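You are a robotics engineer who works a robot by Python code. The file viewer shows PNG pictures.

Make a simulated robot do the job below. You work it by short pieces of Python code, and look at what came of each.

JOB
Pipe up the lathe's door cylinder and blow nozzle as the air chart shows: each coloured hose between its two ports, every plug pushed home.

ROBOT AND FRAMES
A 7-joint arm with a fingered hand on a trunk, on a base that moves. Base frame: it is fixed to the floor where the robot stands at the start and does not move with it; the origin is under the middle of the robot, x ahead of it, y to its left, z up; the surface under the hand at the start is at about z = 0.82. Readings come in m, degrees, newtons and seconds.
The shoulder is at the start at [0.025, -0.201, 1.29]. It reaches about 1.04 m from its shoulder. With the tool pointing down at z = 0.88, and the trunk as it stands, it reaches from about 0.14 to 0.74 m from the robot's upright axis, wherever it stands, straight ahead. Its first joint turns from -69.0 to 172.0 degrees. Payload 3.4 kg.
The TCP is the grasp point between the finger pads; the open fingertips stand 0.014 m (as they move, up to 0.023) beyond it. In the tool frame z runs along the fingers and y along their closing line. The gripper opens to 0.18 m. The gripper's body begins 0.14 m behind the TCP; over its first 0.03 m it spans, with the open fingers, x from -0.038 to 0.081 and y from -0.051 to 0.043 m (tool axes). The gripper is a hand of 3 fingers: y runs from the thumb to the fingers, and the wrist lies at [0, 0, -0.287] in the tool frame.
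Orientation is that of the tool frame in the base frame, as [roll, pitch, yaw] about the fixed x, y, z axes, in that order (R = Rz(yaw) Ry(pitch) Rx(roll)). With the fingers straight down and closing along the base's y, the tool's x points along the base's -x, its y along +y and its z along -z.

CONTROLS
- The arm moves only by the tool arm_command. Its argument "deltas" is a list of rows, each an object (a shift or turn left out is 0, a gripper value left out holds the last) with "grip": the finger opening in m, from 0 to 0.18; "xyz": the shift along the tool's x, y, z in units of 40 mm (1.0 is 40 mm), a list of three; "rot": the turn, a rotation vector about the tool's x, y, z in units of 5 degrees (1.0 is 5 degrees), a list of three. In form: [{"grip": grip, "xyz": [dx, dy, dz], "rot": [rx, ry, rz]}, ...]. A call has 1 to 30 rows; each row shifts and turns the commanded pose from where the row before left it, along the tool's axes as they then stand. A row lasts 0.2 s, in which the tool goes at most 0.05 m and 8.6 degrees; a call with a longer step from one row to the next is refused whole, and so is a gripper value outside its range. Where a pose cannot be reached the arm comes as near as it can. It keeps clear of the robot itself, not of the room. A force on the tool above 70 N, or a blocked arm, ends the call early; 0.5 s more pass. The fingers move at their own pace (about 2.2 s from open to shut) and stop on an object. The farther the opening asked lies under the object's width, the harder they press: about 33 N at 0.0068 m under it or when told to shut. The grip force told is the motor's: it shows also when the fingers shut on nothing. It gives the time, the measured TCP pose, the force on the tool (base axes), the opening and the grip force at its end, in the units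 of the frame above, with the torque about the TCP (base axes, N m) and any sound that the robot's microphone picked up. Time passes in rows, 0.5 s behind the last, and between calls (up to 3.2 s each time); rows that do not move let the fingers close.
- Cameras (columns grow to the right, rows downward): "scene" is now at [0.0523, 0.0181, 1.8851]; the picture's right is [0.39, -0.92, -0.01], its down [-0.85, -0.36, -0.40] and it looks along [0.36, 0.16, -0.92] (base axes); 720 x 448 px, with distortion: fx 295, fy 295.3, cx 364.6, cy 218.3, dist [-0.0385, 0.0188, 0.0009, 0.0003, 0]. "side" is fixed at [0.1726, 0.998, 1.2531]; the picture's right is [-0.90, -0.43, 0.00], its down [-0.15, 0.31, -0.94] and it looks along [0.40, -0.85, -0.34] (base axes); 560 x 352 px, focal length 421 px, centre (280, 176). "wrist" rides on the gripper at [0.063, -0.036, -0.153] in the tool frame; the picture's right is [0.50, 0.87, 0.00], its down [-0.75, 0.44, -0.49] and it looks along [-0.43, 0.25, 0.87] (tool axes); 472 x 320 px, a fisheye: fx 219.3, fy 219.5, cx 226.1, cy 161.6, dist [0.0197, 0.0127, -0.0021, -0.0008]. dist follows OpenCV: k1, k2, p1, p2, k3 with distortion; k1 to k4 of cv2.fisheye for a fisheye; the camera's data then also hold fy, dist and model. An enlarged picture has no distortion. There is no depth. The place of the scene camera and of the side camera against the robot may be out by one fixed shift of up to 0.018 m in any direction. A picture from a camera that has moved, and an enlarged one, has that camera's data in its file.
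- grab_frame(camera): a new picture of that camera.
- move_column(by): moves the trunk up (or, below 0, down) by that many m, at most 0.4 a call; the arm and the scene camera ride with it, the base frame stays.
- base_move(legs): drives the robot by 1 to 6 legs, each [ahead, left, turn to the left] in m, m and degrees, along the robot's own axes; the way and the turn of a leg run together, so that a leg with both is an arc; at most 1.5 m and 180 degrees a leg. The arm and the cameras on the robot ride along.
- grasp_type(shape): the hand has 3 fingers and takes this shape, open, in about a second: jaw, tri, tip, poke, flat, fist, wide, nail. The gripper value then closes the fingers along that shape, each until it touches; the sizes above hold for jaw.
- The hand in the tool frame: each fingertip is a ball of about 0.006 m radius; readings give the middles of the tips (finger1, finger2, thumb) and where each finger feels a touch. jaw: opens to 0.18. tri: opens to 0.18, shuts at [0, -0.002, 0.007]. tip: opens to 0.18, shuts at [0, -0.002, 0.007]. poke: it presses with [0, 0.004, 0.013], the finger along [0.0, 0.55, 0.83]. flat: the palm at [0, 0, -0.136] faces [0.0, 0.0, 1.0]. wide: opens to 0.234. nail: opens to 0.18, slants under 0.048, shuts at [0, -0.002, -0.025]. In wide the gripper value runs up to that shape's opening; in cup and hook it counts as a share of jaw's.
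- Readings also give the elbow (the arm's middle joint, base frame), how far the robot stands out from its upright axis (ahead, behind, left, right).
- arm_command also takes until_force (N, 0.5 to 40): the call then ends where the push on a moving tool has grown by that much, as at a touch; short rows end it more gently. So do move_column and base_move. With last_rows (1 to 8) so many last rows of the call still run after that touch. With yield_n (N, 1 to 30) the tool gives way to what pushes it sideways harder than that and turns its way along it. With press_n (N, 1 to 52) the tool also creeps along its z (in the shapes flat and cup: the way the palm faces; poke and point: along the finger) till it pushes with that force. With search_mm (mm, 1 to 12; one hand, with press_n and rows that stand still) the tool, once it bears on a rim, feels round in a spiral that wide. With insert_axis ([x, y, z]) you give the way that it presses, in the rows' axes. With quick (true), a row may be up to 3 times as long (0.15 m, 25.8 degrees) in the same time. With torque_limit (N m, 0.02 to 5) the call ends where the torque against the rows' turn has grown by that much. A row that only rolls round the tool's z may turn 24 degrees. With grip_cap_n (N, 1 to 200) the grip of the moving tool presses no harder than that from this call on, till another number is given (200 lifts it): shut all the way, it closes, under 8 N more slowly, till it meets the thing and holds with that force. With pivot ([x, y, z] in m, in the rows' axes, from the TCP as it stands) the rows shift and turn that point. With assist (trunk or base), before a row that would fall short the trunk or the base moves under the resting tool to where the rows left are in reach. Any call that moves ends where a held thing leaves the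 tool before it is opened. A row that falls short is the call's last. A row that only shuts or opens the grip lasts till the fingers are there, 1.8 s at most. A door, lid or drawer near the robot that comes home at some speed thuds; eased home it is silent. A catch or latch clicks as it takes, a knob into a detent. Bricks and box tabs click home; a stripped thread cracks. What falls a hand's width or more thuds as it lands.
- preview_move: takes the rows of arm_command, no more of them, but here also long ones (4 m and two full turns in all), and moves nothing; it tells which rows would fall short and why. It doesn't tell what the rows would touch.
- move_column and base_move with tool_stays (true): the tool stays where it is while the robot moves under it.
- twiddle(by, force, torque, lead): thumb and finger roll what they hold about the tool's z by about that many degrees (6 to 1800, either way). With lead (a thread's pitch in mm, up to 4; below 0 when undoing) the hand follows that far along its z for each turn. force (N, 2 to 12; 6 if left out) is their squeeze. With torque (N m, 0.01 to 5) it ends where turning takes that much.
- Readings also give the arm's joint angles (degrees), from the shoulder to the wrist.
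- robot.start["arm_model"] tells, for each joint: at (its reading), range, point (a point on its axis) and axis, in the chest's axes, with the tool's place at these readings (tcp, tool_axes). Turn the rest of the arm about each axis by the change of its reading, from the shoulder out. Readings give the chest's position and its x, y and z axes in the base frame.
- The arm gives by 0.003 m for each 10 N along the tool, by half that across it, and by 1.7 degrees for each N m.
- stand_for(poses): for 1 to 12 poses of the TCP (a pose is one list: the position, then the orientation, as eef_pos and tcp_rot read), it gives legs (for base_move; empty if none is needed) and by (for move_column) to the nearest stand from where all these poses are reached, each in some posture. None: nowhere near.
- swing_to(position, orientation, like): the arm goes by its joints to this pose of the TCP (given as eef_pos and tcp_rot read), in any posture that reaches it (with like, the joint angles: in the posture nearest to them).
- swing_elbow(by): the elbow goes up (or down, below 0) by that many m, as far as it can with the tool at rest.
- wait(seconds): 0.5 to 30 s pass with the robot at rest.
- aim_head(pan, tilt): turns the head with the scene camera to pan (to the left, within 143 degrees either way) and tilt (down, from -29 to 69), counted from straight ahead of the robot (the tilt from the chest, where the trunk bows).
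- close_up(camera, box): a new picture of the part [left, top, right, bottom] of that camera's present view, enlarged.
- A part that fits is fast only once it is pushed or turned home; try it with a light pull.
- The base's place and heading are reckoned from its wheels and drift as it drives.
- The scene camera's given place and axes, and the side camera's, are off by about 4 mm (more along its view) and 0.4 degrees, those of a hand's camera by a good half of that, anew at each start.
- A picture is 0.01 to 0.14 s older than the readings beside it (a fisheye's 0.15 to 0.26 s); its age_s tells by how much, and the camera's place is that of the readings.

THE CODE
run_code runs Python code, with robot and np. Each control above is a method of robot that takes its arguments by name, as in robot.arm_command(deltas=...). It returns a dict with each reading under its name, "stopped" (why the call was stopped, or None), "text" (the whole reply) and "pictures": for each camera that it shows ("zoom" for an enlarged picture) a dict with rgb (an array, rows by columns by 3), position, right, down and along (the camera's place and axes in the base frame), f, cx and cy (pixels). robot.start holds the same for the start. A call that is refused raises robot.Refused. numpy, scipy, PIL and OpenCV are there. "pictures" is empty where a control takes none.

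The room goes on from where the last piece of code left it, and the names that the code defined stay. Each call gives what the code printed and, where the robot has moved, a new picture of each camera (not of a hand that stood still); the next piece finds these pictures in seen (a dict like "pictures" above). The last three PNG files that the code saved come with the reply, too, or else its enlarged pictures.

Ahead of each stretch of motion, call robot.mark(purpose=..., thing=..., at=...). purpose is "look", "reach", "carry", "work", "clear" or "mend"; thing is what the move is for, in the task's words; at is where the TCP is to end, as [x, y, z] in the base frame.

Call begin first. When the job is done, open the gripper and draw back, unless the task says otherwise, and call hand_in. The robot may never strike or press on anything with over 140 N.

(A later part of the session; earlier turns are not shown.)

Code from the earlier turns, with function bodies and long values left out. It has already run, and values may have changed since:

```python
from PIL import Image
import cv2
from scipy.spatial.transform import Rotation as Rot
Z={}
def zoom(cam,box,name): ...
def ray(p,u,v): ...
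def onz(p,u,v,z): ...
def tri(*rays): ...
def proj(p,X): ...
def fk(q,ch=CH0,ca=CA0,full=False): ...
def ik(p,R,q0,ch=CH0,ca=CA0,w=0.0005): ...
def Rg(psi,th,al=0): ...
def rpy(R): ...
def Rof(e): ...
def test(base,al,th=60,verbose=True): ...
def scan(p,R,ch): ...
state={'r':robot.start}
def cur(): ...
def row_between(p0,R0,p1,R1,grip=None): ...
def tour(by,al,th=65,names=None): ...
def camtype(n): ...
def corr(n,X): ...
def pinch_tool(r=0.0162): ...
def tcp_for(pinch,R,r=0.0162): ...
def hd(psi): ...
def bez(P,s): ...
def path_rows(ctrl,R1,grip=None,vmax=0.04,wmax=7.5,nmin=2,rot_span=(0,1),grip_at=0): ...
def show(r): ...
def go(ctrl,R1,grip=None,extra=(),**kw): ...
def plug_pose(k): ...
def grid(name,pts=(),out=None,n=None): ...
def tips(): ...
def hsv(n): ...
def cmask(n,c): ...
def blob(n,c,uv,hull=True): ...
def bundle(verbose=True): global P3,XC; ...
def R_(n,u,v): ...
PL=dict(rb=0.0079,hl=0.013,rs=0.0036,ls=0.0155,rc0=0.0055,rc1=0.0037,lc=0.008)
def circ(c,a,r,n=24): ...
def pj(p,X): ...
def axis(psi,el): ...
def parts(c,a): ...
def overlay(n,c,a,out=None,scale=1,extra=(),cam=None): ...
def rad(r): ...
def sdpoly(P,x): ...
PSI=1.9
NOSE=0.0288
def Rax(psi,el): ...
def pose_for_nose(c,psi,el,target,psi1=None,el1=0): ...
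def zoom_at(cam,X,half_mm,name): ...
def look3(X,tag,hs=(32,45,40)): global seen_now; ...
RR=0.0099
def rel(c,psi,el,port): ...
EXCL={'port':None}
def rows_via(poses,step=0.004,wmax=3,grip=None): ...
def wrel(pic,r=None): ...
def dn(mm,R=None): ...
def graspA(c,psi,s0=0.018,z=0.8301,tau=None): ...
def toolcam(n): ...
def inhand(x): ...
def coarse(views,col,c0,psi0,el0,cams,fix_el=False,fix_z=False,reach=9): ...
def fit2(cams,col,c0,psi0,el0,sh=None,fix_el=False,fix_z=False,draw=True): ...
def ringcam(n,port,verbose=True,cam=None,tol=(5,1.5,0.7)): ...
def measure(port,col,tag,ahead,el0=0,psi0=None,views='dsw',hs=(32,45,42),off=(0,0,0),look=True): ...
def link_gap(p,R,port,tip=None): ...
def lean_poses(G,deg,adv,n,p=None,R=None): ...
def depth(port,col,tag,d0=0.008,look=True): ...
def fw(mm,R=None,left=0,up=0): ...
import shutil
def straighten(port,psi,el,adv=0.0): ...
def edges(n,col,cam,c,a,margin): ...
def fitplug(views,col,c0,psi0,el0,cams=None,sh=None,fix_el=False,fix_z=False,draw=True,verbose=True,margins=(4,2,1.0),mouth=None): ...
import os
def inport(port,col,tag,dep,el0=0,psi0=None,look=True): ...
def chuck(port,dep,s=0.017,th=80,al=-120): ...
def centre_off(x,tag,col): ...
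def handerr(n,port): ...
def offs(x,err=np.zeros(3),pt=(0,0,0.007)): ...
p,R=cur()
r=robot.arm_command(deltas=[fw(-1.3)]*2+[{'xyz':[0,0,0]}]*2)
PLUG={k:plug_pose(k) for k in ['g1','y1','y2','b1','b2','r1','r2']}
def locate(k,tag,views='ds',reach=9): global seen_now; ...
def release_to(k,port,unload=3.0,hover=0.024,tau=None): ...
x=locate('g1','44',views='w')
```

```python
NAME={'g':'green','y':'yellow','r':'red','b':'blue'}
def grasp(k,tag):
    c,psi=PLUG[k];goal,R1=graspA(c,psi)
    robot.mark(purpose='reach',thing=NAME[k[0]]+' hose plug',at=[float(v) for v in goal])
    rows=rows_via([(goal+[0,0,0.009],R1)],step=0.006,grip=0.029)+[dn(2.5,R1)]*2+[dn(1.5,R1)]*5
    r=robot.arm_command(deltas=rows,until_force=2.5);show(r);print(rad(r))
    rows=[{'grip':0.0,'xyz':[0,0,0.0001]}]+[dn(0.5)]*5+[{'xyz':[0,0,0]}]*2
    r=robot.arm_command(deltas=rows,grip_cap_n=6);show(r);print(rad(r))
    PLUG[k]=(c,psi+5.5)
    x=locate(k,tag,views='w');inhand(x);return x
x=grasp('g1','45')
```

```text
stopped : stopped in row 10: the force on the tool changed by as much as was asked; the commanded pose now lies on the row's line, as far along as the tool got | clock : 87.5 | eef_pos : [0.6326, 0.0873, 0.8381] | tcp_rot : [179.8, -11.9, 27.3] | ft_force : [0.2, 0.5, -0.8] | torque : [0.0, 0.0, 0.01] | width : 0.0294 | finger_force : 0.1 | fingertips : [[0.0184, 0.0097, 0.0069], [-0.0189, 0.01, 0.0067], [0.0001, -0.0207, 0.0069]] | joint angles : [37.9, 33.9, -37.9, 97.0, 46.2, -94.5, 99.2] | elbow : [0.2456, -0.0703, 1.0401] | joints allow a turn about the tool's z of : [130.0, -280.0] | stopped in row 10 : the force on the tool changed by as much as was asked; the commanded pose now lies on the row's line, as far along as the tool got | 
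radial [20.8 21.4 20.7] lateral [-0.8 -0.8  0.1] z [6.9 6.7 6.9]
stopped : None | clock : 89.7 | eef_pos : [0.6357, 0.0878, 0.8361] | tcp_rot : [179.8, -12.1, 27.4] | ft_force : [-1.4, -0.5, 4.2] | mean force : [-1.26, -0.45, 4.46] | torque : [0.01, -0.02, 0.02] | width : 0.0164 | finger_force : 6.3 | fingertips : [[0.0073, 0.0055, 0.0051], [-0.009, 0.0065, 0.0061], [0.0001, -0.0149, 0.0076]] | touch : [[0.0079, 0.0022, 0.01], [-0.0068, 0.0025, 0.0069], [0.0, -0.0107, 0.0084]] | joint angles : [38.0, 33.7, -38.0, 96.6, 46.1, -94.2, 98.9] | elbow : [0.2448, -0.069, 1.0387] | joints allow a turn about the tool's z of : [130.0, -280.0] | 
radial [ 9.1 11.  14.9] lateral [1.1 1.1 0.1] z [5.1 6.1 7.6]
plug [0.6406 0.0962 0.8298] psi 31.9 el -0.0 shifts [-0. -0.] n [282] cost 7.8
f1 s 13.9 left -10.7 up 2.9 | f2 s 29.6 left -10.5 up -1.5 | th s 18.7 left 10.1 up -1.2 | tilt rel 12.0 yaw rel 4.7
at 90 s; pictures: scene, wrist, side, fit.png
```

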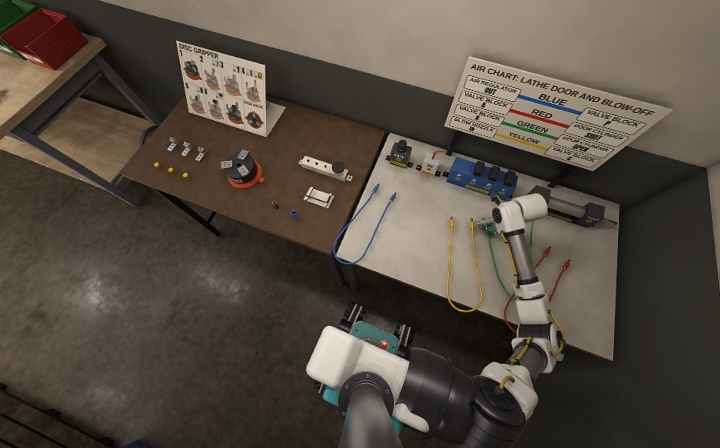

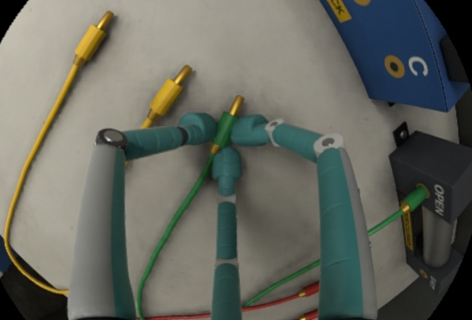

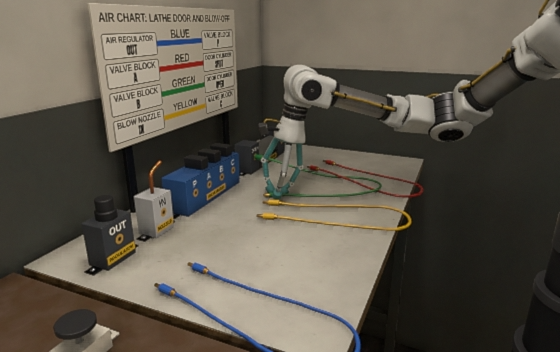

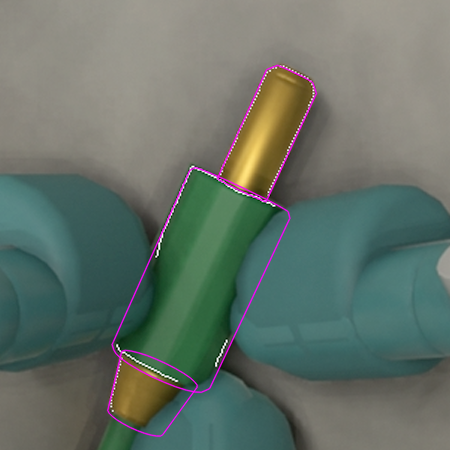

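```python
PN={'OUT':'air regulator OUT','IN':'blow nozzle IN','P':'valve block P','A':'valve block A','B':'valve block B','C':'valve block C','OPEN':'door cylinder OPEN','SHUT':'door cylinder SHUT'}
def measure(port,col,tag,ahead,el0=0,psi0=None,views='dsw',hs=(32,45,42),off=(0,0,0),look=True,keep=False):
    EXCL['port']=port
    tgt=P3[port]+ahead*hd(PSI)+np.array(off);psi0=PSI if psi0 is None else psi0
    if look:look3(tgt-0.01*hd(PSI),tag,hs)
    cams={};sh={}
    for v in views:
        n=v+tag
        try: cams[n]=ringcam(n,port,cam=toolcam(n) if v=='w' else None);sh[n]={'w':0.7,'s':0.3,'d':0.15}[v]
        except Exception as e: print(n,'no ring');cams[n]=toolcam(n) if v=='w' else corr(n,XC);sh[n]={'w':1.5,'s':0.8,'d':0.3}[v]
    x=coarse(list(cams),col,tgt-NOSE*axis(psi0,el0),psi0,el0,cams,fix_el=True,reach=7)
    x=fitplug(list(cams),col,*x,cams=cams,sh=sh,margins=(3,1.5,1.0));rel(*x,port);inhand(x)
    if not keep:
        for v in 'dsw':
            if os.path.exists(v+tag+'.png'):os.remove(v+tag+'.png')
    return x,cams
def carry(k,port,x,tag,lift=0.03,via=None,dz=0.003):
    p,R=cur();tgt=P3[port]-0.008*hd(PSI)+[0,0,dz]
    goal,R1=pose_for_nose(x[0],x[1],0,tgt)
    ctrl=[p+[0,0,lift+0.015]]+(via or [])+[goal-0.04*hd(PSI)+[0,0,0.008],goal]
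    vm=0.03 if np.linalg.norm(goal-p)>0.2 else 0.022
    t=robot.preview_move(deltas=path_rows(ctrl,R1,vmax=vm,wmax=5,rot_span=(0.1,0.9)))['text'];print(t.split('\n')[0])
    if 'every row' not in t:return None,None
    robot.mark(purpose='carry',thing=NAME[k[0]]+' hose plug to '+PN[port],at=[float(v) for v in goal])
    r=go(ctrl,R1,vmax=vm,wmax=5,rot_span=(0.1,0.9),extra=[{'xyz':[0,0,0]}]);print(rad(r))
    return measure(port,k[0],tag,-0.008)
x,cams=carry('g1','B',x,'46')
```

```text
every row is in reach
stopped : None | clock : 92.2 | eef_pos : [0.727, 0.1312, 0.8785] | tcp_rot : [179.9, -11.6, -2.9] | ft_force : [-0.8, 0.5, 0.0] | torque : [-0.02, 0.03, 0.05] | width : 0.0162 | finger_force : 5.6 | fingertips : [[0.0082, 0.006, 0.0058], [-0.0082, 0.0055, 0.0054], [0.0001, -0.0149, 0.0076]] | touch : [[0.0072, 0.0006, 0.0103], [-0.0083, 0.0022, 0.0068], [0.0001, -0.0113, 0.0076]] | joint angles : [51.2, 18.2, -39.5, 76.1, 35.3, -98.3, 123.9] | elbow : [0.3295, 0.0285, 1.0719] | joints allow a turn about the tool's z of : [90.0, -310.0] | 
  rows 11 err mm [-0.3 -0.9 -3.3] rot err [ 0.12  0.49 -0.25]
radial [10.1  9.9 14.9] lateral [1.1 0.7 0.1] z [5.8 5.4 7.6]
d46 ring shift mm [ 0.21 -0.06] arc mm 43 rms 0.29
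s46 no ring
w46 ring shift mm [-0.81  0.02] arc mm 38 rms 0.32
plug [0.7352 0.1359 0.8706] psi 5.3 el -1.4 shifts [ 0.1 -0.1 -1.7  0.2  0.7 -1. ] n [134, 131, 284] cost 21.5
nose rel. port: ahead -8.7 left 0.7 up -2.7 mm; yaw 3.4 pitch -1.4
f1 s 13.5 left -11.2 up 3.9 | f2 s 29.3 left -8.4 up 0.6 | th s 17.9 left 10.6 up 0.4 | tilt rel 12.9 yaw rel 8.5
at 92 s; pictures: scene, wrist, side, fit.png
```

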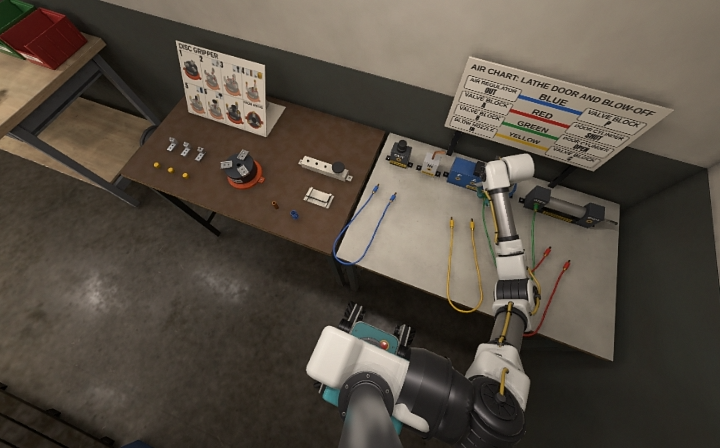

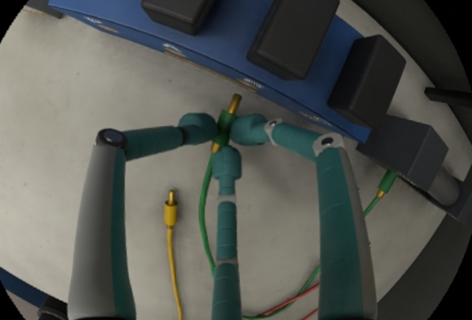

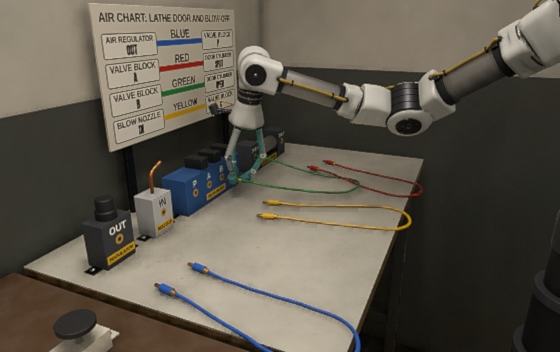

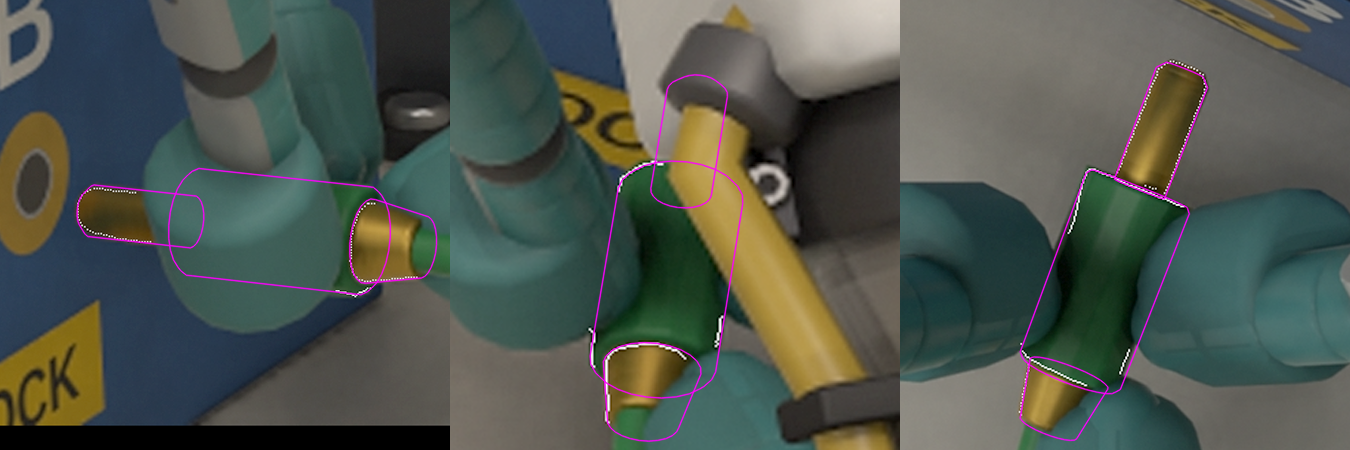

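```python
def ringdraw(n,cam,port,scale=2,crop=16):
    im=Z[n]['rgb'];uv=pj(cam,P3[port])[0];s=cam['f']/np.linalg.norm(P3[port]-cam['position'])/1000;k=400/(2*crop*s)
    M=np.array([[k,0,200-k*uv[0]],[0,k,200-k*uv[1]]]);im=cv2.warpAffine(im,M,(400,400),flags=cv2.INTER_CUBIC)
    P=pj(cam,circ(P3[port],hd(PSI),RR,48))*k+M[:,2]
    for q in P[::2]:cv2.circle(im,tuple(int(round(v*8)) for v in q),8,(255,0,255),-1,cv2.LINE_AA,3)
    return im
zoom_at('scene',P3['P'],40,'s46p');os.remove('s46p.png');cp=ringcam('s46p','P')
Image.fromarray(np.hstack([ringdraw('d46',cams['d46'],'B'),ringdraw('w46',cams['w46'],'B'),ringdraw('s46p',cp,'P')])).save('rings.png')
H,S,V=hsv('d46');u,v=pj(cams['d46'],P3['B']+[0,0,0.007])[0].astype(int);print(H[v,u],S[v,u],V[v,u])
H,S,V=hsv('w46');u,v=pj(cams['w46'],P3['B']+[0,0.007,0])[0].astype(int);print(H[v,u],S[v,u],V[v,u])
```

```text
s46p ring shift mm [ 1.33 -0.08] arc mm 41 rms 0.35
39.375 0.7568627450980392 0.3568627450980392
42.1875 0.5725490196078431 0.29411764705882354
at 92 s; pictures: rings.png
```

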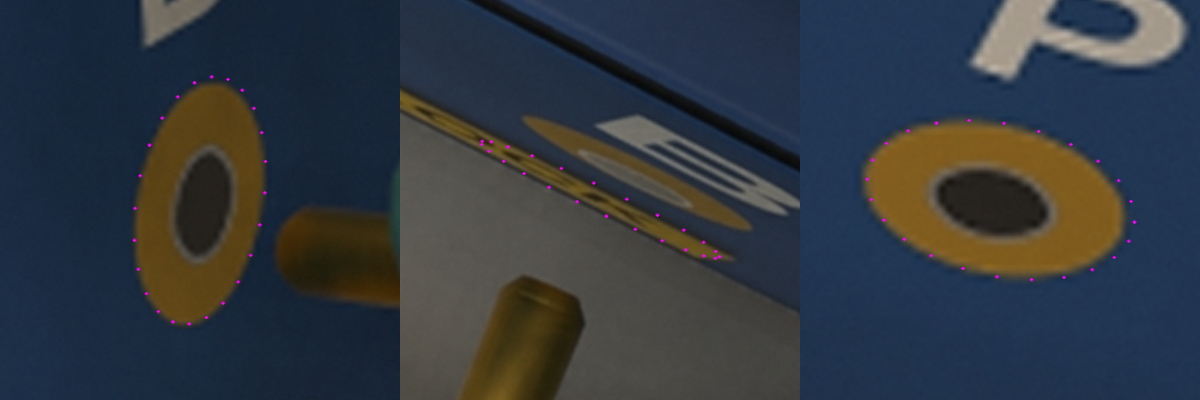

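```python
def ringcam(n,port,verbose=True,cam=None,reach=5):
    cam=dict(cam or corr(n,XC));X=P3[port];s=cam['f']/np.linalg.norm(X-cam['position'])/1000
    im=Z[n]['rgb'].astype(np.float32);Y=(im[...,0]*0.7+im[...,1]*0.3-im[...,2])/(im.sum(2)/3+15)
    Y=np.clip(Y,0,0.45)/0.45
    Hh,Ww=Y.shape;a=hd(PSI)
    def fill(r):
        m=np.zeros((Hh*2,Ww*2),np.uint8);P=(pj(cam,circ(X,a,r,48))+0.5)*2-0.5
        cv2.fillPoly(m,[np.round(P*16).astype(np.int32)],255,cv2.LINE_8,4);return cv2.resize(m,(Ww,Hh),interpolation=cv2.INTER_AREA).astype(np.float32)/255
    o,i=fill(RR),fill(0.0048);k=max(2,int(1.0*s));big=cv2.dilate(o,cv2.getStructuringElement(cv2.MORPH_ELLIPSE,(2*k+1,2*k+1)))
    ring=o-i;neg=(big-o)+i*0.7;Tm=ring/ring.sum()-neg/neg.sum()
    v,u=np.nonzero(big>0);u0,u1,v0,v1=u.min(),u.max()+1,v.min(),v.max()+1;m=int(reach*s)
    Yp=cv2.copyMakeBorder(Y,m,m,m,m,cv2.BORDER_CONSTANT,value=0)
    C=cv2.matchTemplate(Yp[v0:v1+2*m,u0:u1+2*m],Tm[v0:v1,u0:u1],cv2.TM_CCORR)
    j,i_=np.unravel_index(C.argmax(),C.shape);pk=C[j,i_]
    if pk<0.33 or min(j,i_)==0 or j==C.shape[0]-1 or i_==C.shape[1]-1: raise ValueError('ring hidden %.2f'%pk)
    w=np.clip(C-(pk-0.04),0,None);lab=cv2.connectedComponents((w>0).astype(np.uint8))[1];w*=lab==lab[j,i_]
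    d=np.array([(w.sum(0)*np.arange(C.shape[1])).sum(),(w.sum(1)*np.arange(C.shape[0])).sum()])/w.sum()-m
    cam['cx']+=d[0];cam['cy']+=d[1];cam['score']=pk
    if verbose:print(n,'ring shift mm',np.round(d/s,2),'score %.2f'%pk)
    return cam
for n,pt in (('d12','OPEN'),('s12','OPEN'),('d27','OPEN'),('s27','OPEN'),('s46p','P')):ringcam(n,pt)
x,cams=measure('B','g','46',-0.008,look=False)
Image.fromarray(np.hstack([ringdraw('d46',cams['d46'],'B'),ringdraw('w46',cams['w46'],'B'),ringdraw('s46p',ringcam('s46p','P'),'P')])).save('rings.png')
```

```text
d12 ring shift mm [-0.01 -0.27] score 0.73
s12 ring shift mm [0.3  0.26] score 0.68
d27 ring shift mm [-0.08 -0.23] score 0.60
s27 ring shift mm [0.24 0.09] score 0.52
s46p ring shift mm [ 0.77 -0.13] score 0.72
d46 ring shift mm [0.24 0.22] score 0.78
s46 no ring
w46 ring shift mm [ 2.12 -2.08] score 0.63
plug [0.7339 0.1376 0.8717] psi 5.4 el -1.5 shifts [-0.  -0.  -0.1  0.3 -0.3  0.5] n [134, 131, 280] cost 19.2
nose rel. port: ahead -9.9 left 2.4 up -1.6 mm; yaw 3.5 pitch -1.5
f1 s 12.3 left -13.0 up 2.8 | f2 s 28.2 left -10.2 up -0.5 | th s 16.7 left 8.8 up -0.7 | tilt rel 13.0 yaw rel 8.5
s46p ring shift mm [ 0.77 -0.13] score 0.72
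at 92 s; pictures: fit.png, rings.png
```

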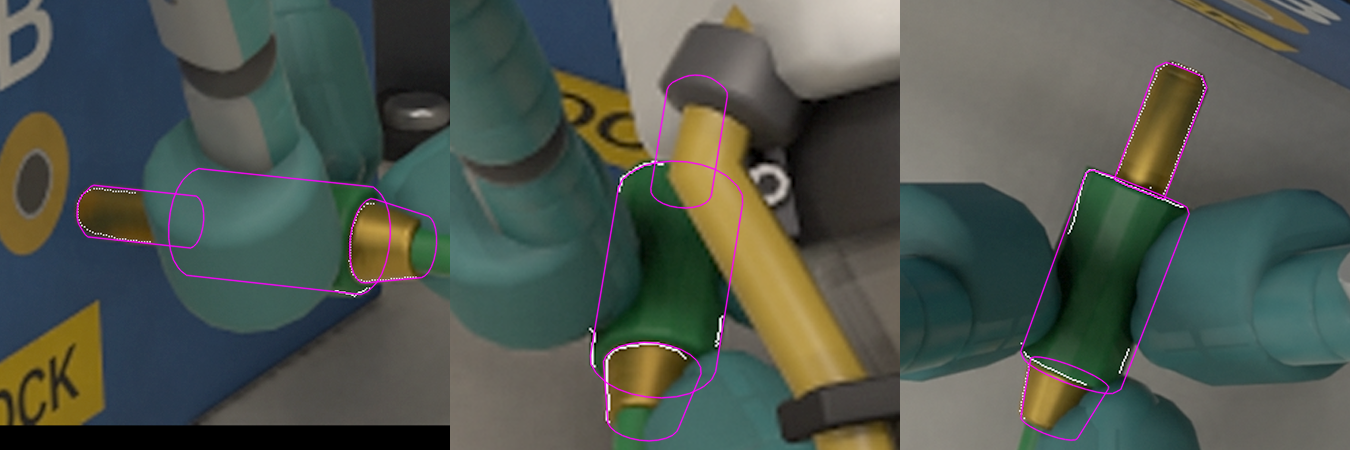

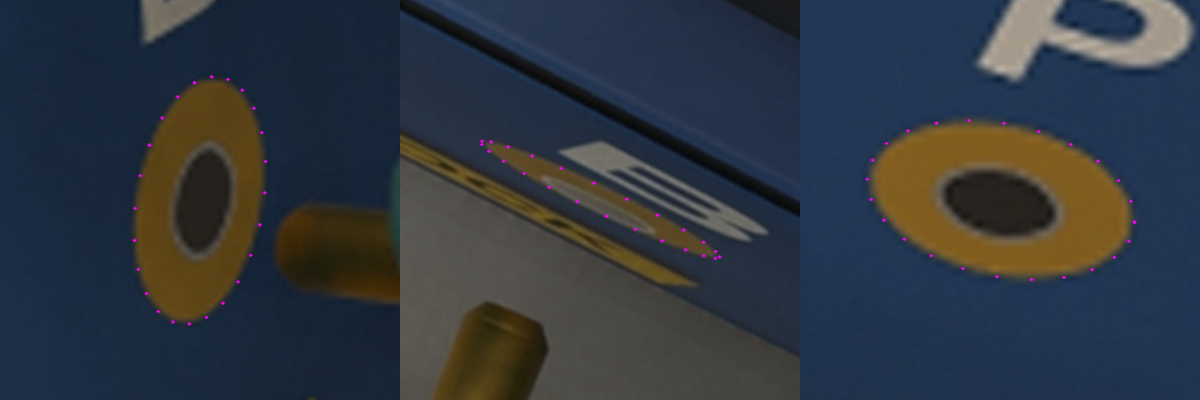

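```python
def feed(k,port,x,tag,dep=0.0058):
    a=hd(PSI)
    g1,R1=pose_for_nose(*x,P3[port]-0.003*a+[0,0,-0.0002])
    robot.mark(purpose='work',thing=NAME[k[0]]+' hose plug into '+PN[port],at=[float(v) for v in g1+(0.003+dep)*a])
    rows=rows_via([(g1,R1)],step=0.003,wmax=2)
    n=5;rows+=[fw((0.003+dep)*1000/n,R1)]*n
    r=robot.arm_command(deltas=rows+[{'xyz':[0,0,0]}]*2,until_force=4.5);show(r);print(rad(r))
    p,R=cur();print('gaps',link_gap(p,R,port))
    return inport(port,k[0],tag,0.004,0)
x=feed('g1','B',x,'47')
```

```text
stopped : None | clock : 94.3 | eef_pos : [0.7396, 0.1311, 0.8805] | tcp_rot : [-179.7, -13.2, -6.6] | ft_force : [-3.2, -0.2, 0.5] | mean force : [-3.61, -0.63, -0.37] | torque : [-0.01, 0.04, 0.04] | width : 0.0159 | finger_force : 5.7 | fingertips : [[0.0082, 0.006, 0.0058], [-0.0089, 0.0049, 0.0058], [0.0001, -0.0149, 0.0076]] | touch : [[0.0079, 0.0007, 0.011], [-0.007, 0.0022, 0.0088], [0.0003, -0.0107, 0.0078]] | joint angles : [52.2, 17.4, -40.3, 73.6, 34.3, -96.0, 127.0] | elbow : [0.3366, 0.0324, 1.0779] | joints allow a turn about the tool's z of : [90.0, -320.0] | 
radial [10.1 10.2 14.9] lateral [ 1.1 -0.2  0.1] z [5.8 5.8 7.6]
gaps [18.3, 5.0, 4.1]
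nose rel. port: ahead 4.6 left -0.1 up -0.1 mm; yaw -0.2 pitch 0.4
f1 s 13.6 left -13.3 up 4.5 | f2 s 29.9 left -9.8 up 0.7 | th s 18.0 left 8.5 up 1.0 | tilt rel 12.7 yaw rel 8.5
at 94 s; pictures: scene, wrist, side, fit.png
```

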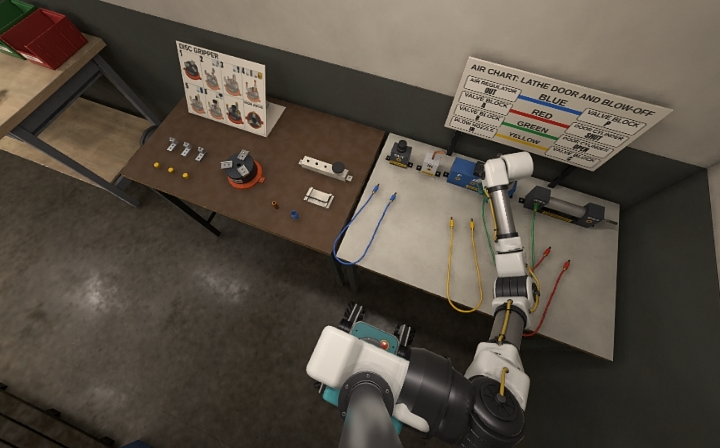

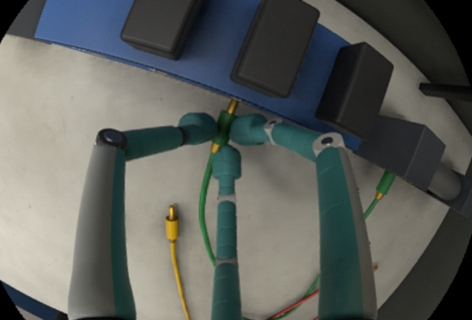

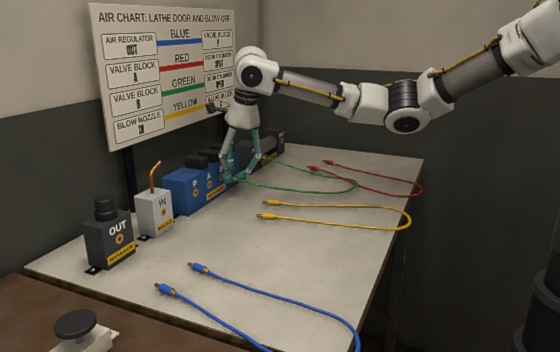

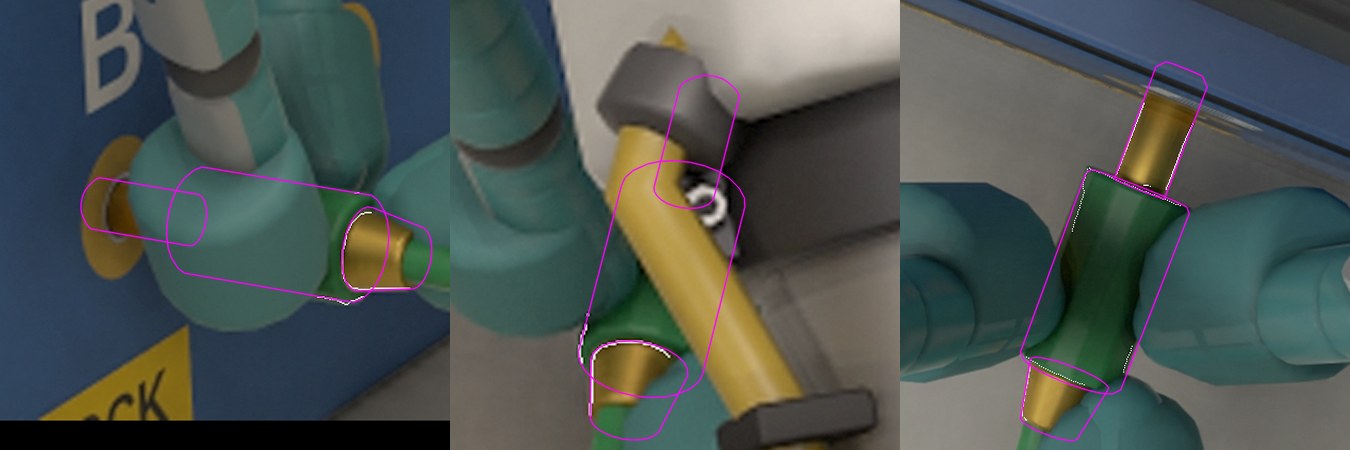

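```python
def lean(k,port,tag,deg=13,adv=0.005):
    p,R=cur();G=p+R@np.array([0.0,-0.005,0.0068])
    ps=lean_poses(G,deg,adv,5);ps=[(q+[0,0,-0.0001*(i+1)],Q) for i,(q,Q) in enumerate(ps)]
    robot.mark(purpose='work',thing=NAME[k[0]]+' hose plug into '+PN[port],at=[float(v) for v in ps[-1][0]])
    r=robot.arm_command(deltas=rows_via(ps,step=0.004)+[{'xyz':[0,0,0]}]*2,until_force=5);show(r);print(rad(r))
    p,R=cur();print('gaps',link_gap(p,R,port))
    return inport(port,k[0],tag,0.008,0)
x=lean('g1','B','48')
```

```text
stopped : None | clock : 95.9 | eef_pos : [0.7446, 0.1314, 0.879] | tcp_rot : [-177.7, -26.1, -7.1] | ft_force : [-4.2, 0.2, 0.6] | mean force : [-5.25, -0.51, 0.48] | torque : [0.01, 0.03, 0.07] | width : 0.0158 | finger_force : 5.2 | fingertips : [[0.0082, 0.006, 0.0058], [-0.0105, 0.0056, 0.0062], [0.0009, -0.0137, 0.0058]] | touch : [[0.0091, 0.0003, 0.0133], [-0.0087, 0.0015, 0.0078], [-0.0008, -0.0106, 0.0093]] | joint angles : [43.2, 21.7, -39.3, 86.6, 26.0, -86.9, 130.9] | elbow : [0.2903, 0.0064, 1.0365] | joints allow a turn about the tool's z of : [90.0, -340.0] | 
radial [10.1 11.9 13.7] lateral [ 1.1 -0.4  0.9] z [5.8 6.2 5.8]
gaps [12.6, 7.0, 9.3]
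nose rel. port: ahead 8.6 left 0.0 up 0.3 mm; yaw -0.3 pitch 4.2
f1 s 11.5 left -13.3 up 6.3 | f2 s 28.4 left -10.3 up -1.0 | th s 15.5 left 7.2 up 4.1 | tilt rel 22.0 yaw rel 8.4
at 96 s; pictures: scene, wrist, side, fit.png
```

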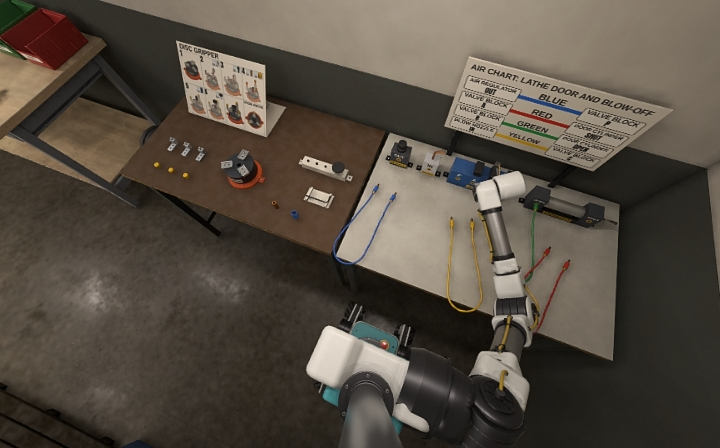

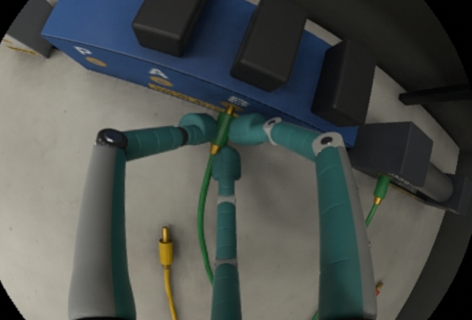

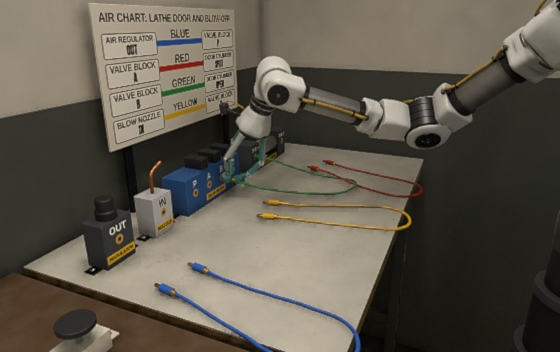

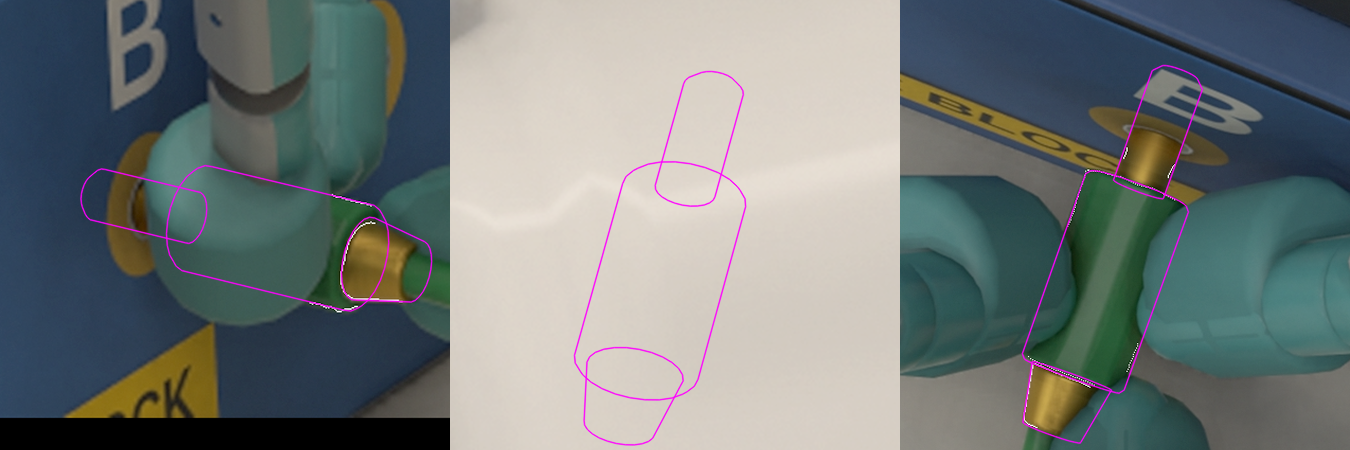

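```python
def tochuck(k,port,x,tag,dz=-0.0018,th=80):
    dep=(x[0]+NOSE*axis(x[1],x[2])-P3[port])@hd(PSI)
    goal,R1=chuck(port,dep,th=th);goal=goal+[0,0,dz]
    p,R=cur()
    robot.mark(purpose='reach',thing=NAME[k[0]]+' hose plug in '+PN[port],at=[float(v) for v in goal])
    rows=path_rows([goal],R1,0.032,vmax=0.003,wmax=8.3)
    rows[0]['grip']=0.026
    rows=[dict(fw(-1.5),grip=0.026),fw(-0.5)]+rows+[{'xyz':[0,0,0]}]
    t=robot.preview_move(deltas=rows)['text'];print(t.split('\n')[0])
    if 'every row' not in t:return
    r=robot.arm_command(deltas=rows);show(r);print(rad(r))
    x=inport(port,k[0],tag,dep,2.5)
    try:e=handerr('w'+tag,port)
    except Exception as ex:e=np.zeros(3);print('no ring in wrist')
    o=offs(x,e);print('hand err',e*1000,'centre s,left,up',o);return x,o
x,o=tochuck('g1','B',x,'49')
```

```text
every row is in reach
stopped : None | clock : 98.9 | eef_pos : [0.7408, 0.1367, 0.8721] | tcp_rot : [109.7, -58.4, 74.7] | ft_force : [-0.3, 0.3, 0.8] | torque : [0.01, 0.01, 0.0] | width : 0.0315 | finger_force : 0.0 | fingertips : [[0.0186, 0.0114, 0.0067], [-0.0196, 0.0118, 0.0073], [0.0002, -0.0226, 0.008]] | joint angles : [15.3, 27.1, -38.3, 82.5, -58.6, -27.9, 154.3] | elbow : [0.1404, -0.0268, 0.9552] | joints allow a turn about the tool's z of : [160.0, -360.0] | 
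radial [21.8 22.9 22.6] lateral [0.6 0.4 0.2] z [6.7 7.3 8. ]
nose rel. port: ahead 8.8 left 0.3 up 0.6 mm; yaw 2.1 pitch 4.7
f1 s 12.7 left -0.2 up 21.6 | f2 s 21.3 left -19.4 up -10.2 | th s 19.0 left 20.2 up -10.6 | tilt rel 74.9 yaw rel -20.9
hand err [1.2137 1.0653 1.4838] centre s,left,up [16.5282  1.5115  1.8468]
at 99 s; pictures: scene, wrist, side, fit.png
```

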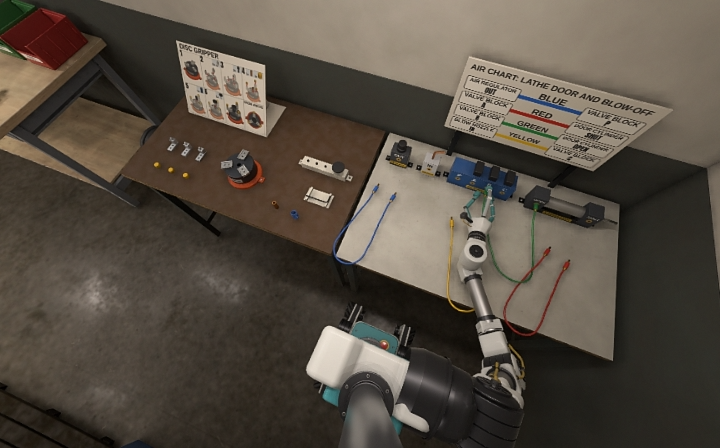

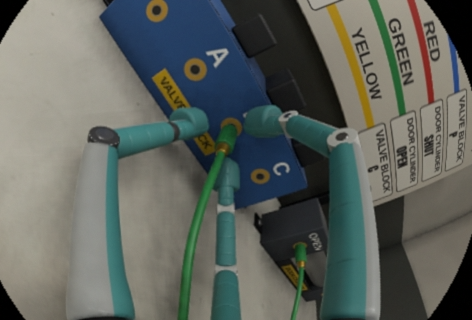

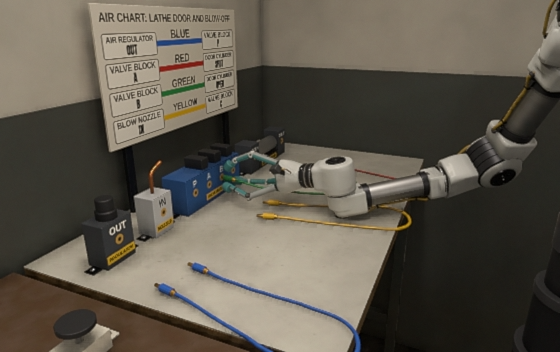

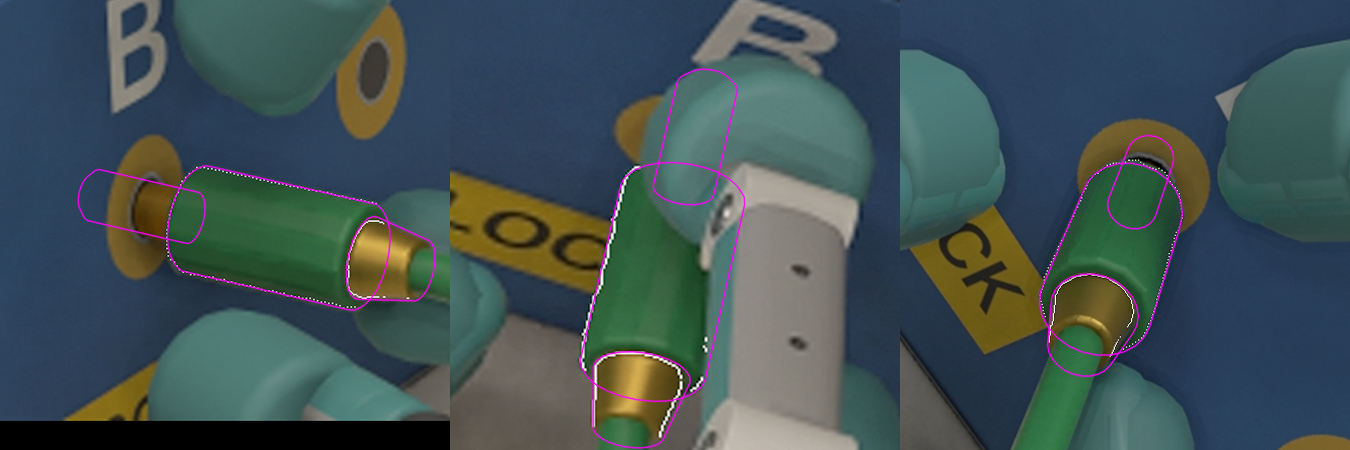

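```python
zoom('side',[290,145,410,235],'d50');zoom('scene',[440,225,520,300],'s50')
rr=robot.wait.__doc__
q=np.array(state['r']['joint angles']);CH=np.array(state['r']['chest position']);CA=np.array(state['r']['chest axes']).T
pp,RR_,pts=fk(q,CH,CA,True);print(pp,pts)
im=Z['d50']['rgb'].copy()
for X in list(pts[3:])+[np.r_[pts[5][:2],0.8225]]:
    u,v=pj(corr('d50',XC),X)[0];cv2.circle(im,(int(u),int(v)),3,(255,0,255),-1)
Image.fromarray(cv2.resize(im,None,fx=1.6,fy=1.6,interpolation=cv2.INTER_CUBIC)).save('d50.png')
```

```text
[0.7374 0.1415 0.8759] [[ 0.0247  0.2034  1.2891]
 [ 0.025   0.1284  1.2892]
 [ 0.0507  0.0759  1.1897]
 [ 0.1375 -0.029   0.955 ]
 [ 0.2378  0.0099  0.9063]
 [ 0.4546  0.1338  0.9256]
 [ 0.5088  0.1353  0.9161]]
at 99 s; pictures: s50.png, d50.png
```

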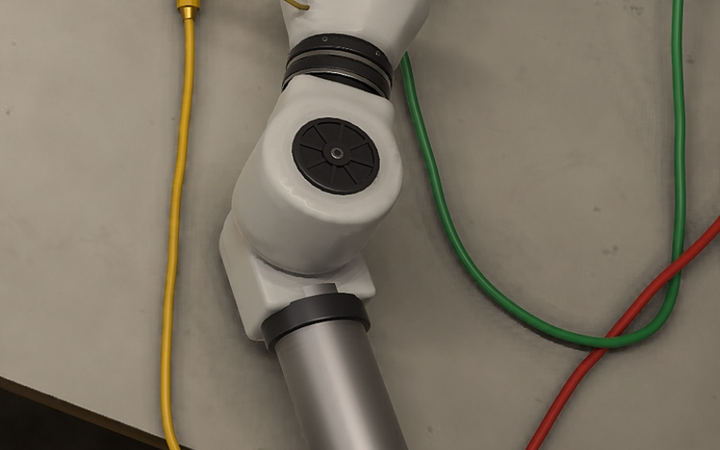

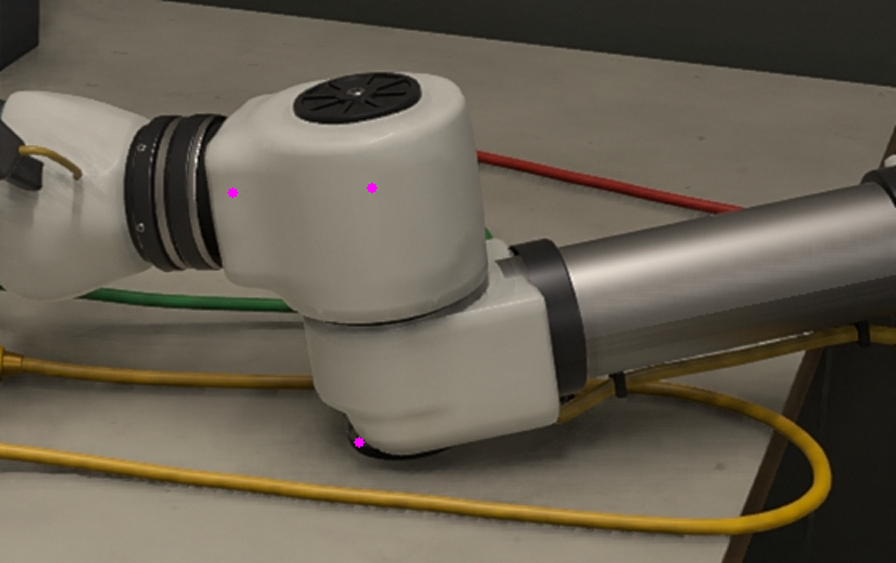

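```python
def centre_close(k,port,x,o,tag,dth=0,s=17.0):
    p,R=cur();G=p+R@np.array([0,0,0.007]);a=hd(PSI);l=hd(PSI+90)
    dR=Rot.from_rotvec(-l*np.radians(dth)).as_matrix()
    sag=np.radians(x[2])*27;sw=np.radians(x[1]-PSI)*27
    d=(a*(o[0]-s)+l*(-o[1]+0.3*sw)+np.array([0,0,0.3*sag-o[2]]))/1000
    goal=G+d+dR@(p-G)
    robot.mark(purpose='reach',thing=NAME[k[0]]+' hose plug in '+PN[port],at=[float(v) for v in goal])
    rows=rows_via([(goal,dR@R)],step=0.002,wmax=3)
    for q in rows:q['grip']=0.024
    r=robot.arm_command(deltas=rows+[{'grip':0.0},{'grip':0.0},{'grip':0.0},{'grip':0.0}],grip_cap_n=22);show(r);print(rad(r))
    dep=(x[0]+NOSE*axis(x[1],x[2])-P3[port])@a
    return inport(port,k[0],tag,dep,3)
x=centre_close('g1','B',x,o,'51',dth=-6)
```

```text
stopped : None | clock : 102.0 | eef_pos : [0.7407, 0.1362, 0.8726] | tcp_rot : [119.2, -56.4, 66.7] | ft_force : [2.3, 0.2, 2.5] | mean force : [0.86, 0.44, 0.84] | torque : [0.02, -0.07, 0.02] | width : 0.0117 | finger_force : 21.4 | fingertips : [[0.0062, 0.0042, 0.0057], [-0.0117, 0.008, 0.0076], [-0.0004, -0.0104, 0.0055]] | touch : [[0.0042, 0.0035, 0.0079], [-0.0099, 0.0044, 0.0056], [-0.0012, -0.0053, 0.0062]] | joint angles : [18.3, 30.5, -43.7, 87.7, -40.7, -34.0, 142.0] | elbow : [0.1514, -0.0496, 0.9715] | joints allow a turn about the tool's z of : [150.0, -360.0] | 
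radial [ 7.5 14.1 10.4] lateral [ 0.5  1.1 -0.4] z [5.7 7.6 5.5]
nose rel. port: ahead 8.6 left 0.5 up 0.8 mm; yaw 3.7 pitch 5.6
f1 s 16.6 left 0.2 up 8.1 | f2 s 20.6 left -11.9 up -5.2 | th s 20.9 left 9.7 up -4.0 | tilt rel 68.4 yaw rel -19.4
at 102 s; pictures: scene, wrist, side, fit.png
```

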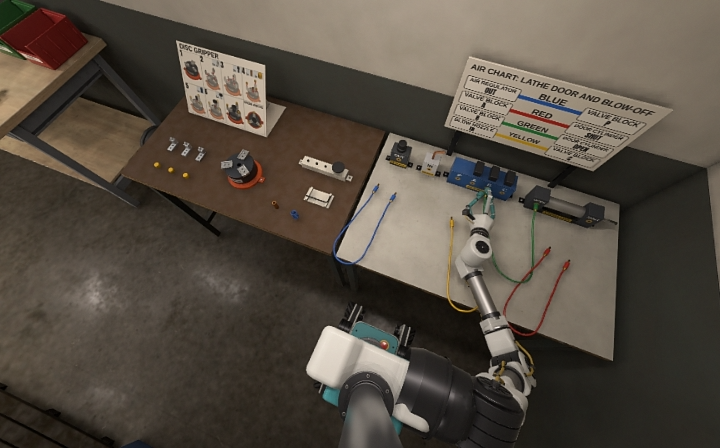

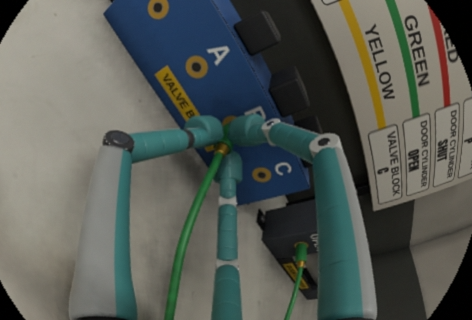

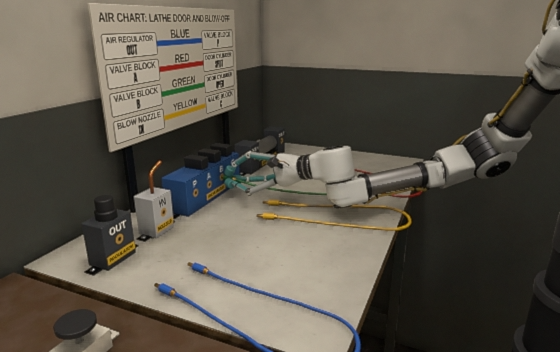

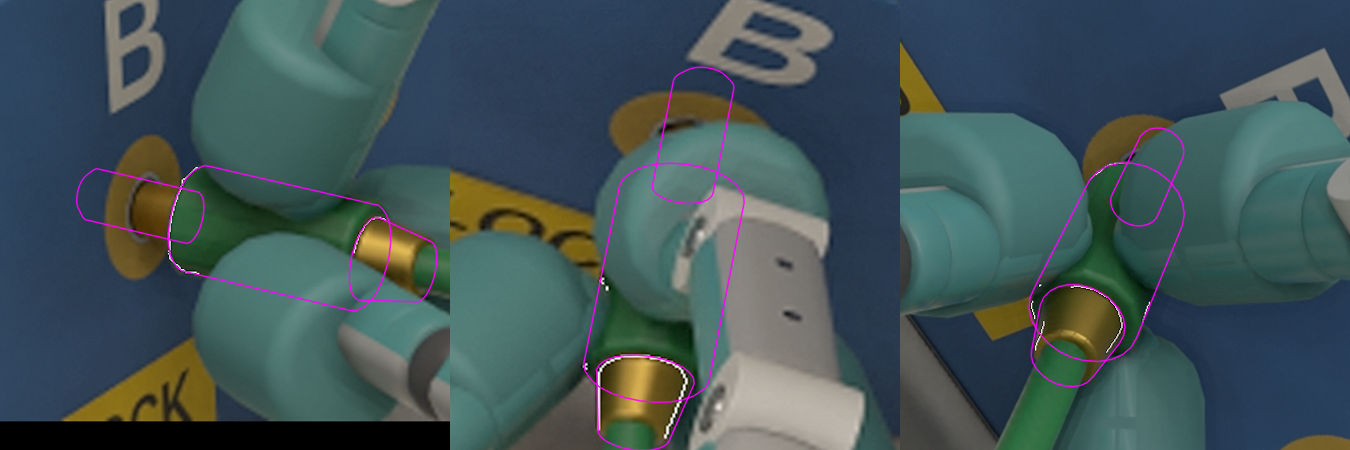

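```python
def push(k,port,x,tag,extra=10.5):
    dep=(x[0]+NOSE*axis(x[1],x[2])-P3[port])@hd(PSI)
    goal,R1=straighten(port,PSI+(x[1]-PSI)*0.9,max(0,x[2]-0.5) if x[2]>0 else x[2])
    robot.mark(purpose='work',thing=NAME[k[0]]+' hose plug into '+PN[port],at=[float(v) for v in goal+(0.0156-dep)*hd(PSI)])
    L=(0.0156-dep)*1000+extra;n=int(np.ceil(L/2.0))
    rows=rows_via([(goal,R1)],step=0.002,wmax=3)+[fw(L/n,R1)]*n+[{'xyz':[0,0,0]}]*2
    r=robot.arm_command(deltas=rows,until_force=26);show(r);print(rad(r))
    return inport(port,k[0],tag,0.015,1)
x=push('g1','B',x,'52')
```

```text
stopped : None | clock : 104.9 | eef_pos : [0.7499, 0.1393, 0.8768] | tcp_rot : [127.1, -53.6, 57.1] | ft_force : [-12.4, 0.1, 5.7] | mean force : [-13.26, 0.04, 5.32] | torque : [-0.05, -0.03, -0.01] | width : 0.0134 | finger_force : 21.6 | fingertips : [[0.0036, 0.0061, 0.0051], [-0.0155, 0.0064, 0.0079], [0.0005, -0.0073, 0.0045]] | touch : [[0.0003, 0.0062, 0.0082], [-0.0128, 0.0032, 0.007], [-0.0023, -0.0055, 0.0053]] | joint angles : [23.1, 29.6, -47.2, 89.6, -28.2, -43.2, 133.4] | elbow : [0.1783, -0.0403, 0.9739] | joints allow a turn about the tool's z of : [130.0, -360.0] | heard : snap | 
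radial [ 6.2 16.6  7.3] lateral [ 3.5 -2.2  0.5] z [5.1 7.9 4.5]
nose rel. port: ahead 15.7 left 0.6 up 0.8 mm; yaw 2.6 pitch 3.5
f1 s 15.3 left -1.2 up 9.4 | f2 s 20.5 left -10.8 up -6.6 | th s 18.7 left 9.1 up 0.9 | tilt rel 64.8 yaw rel -16.2
at 105 s; pictures: scene, wrist, side, fit.png
```

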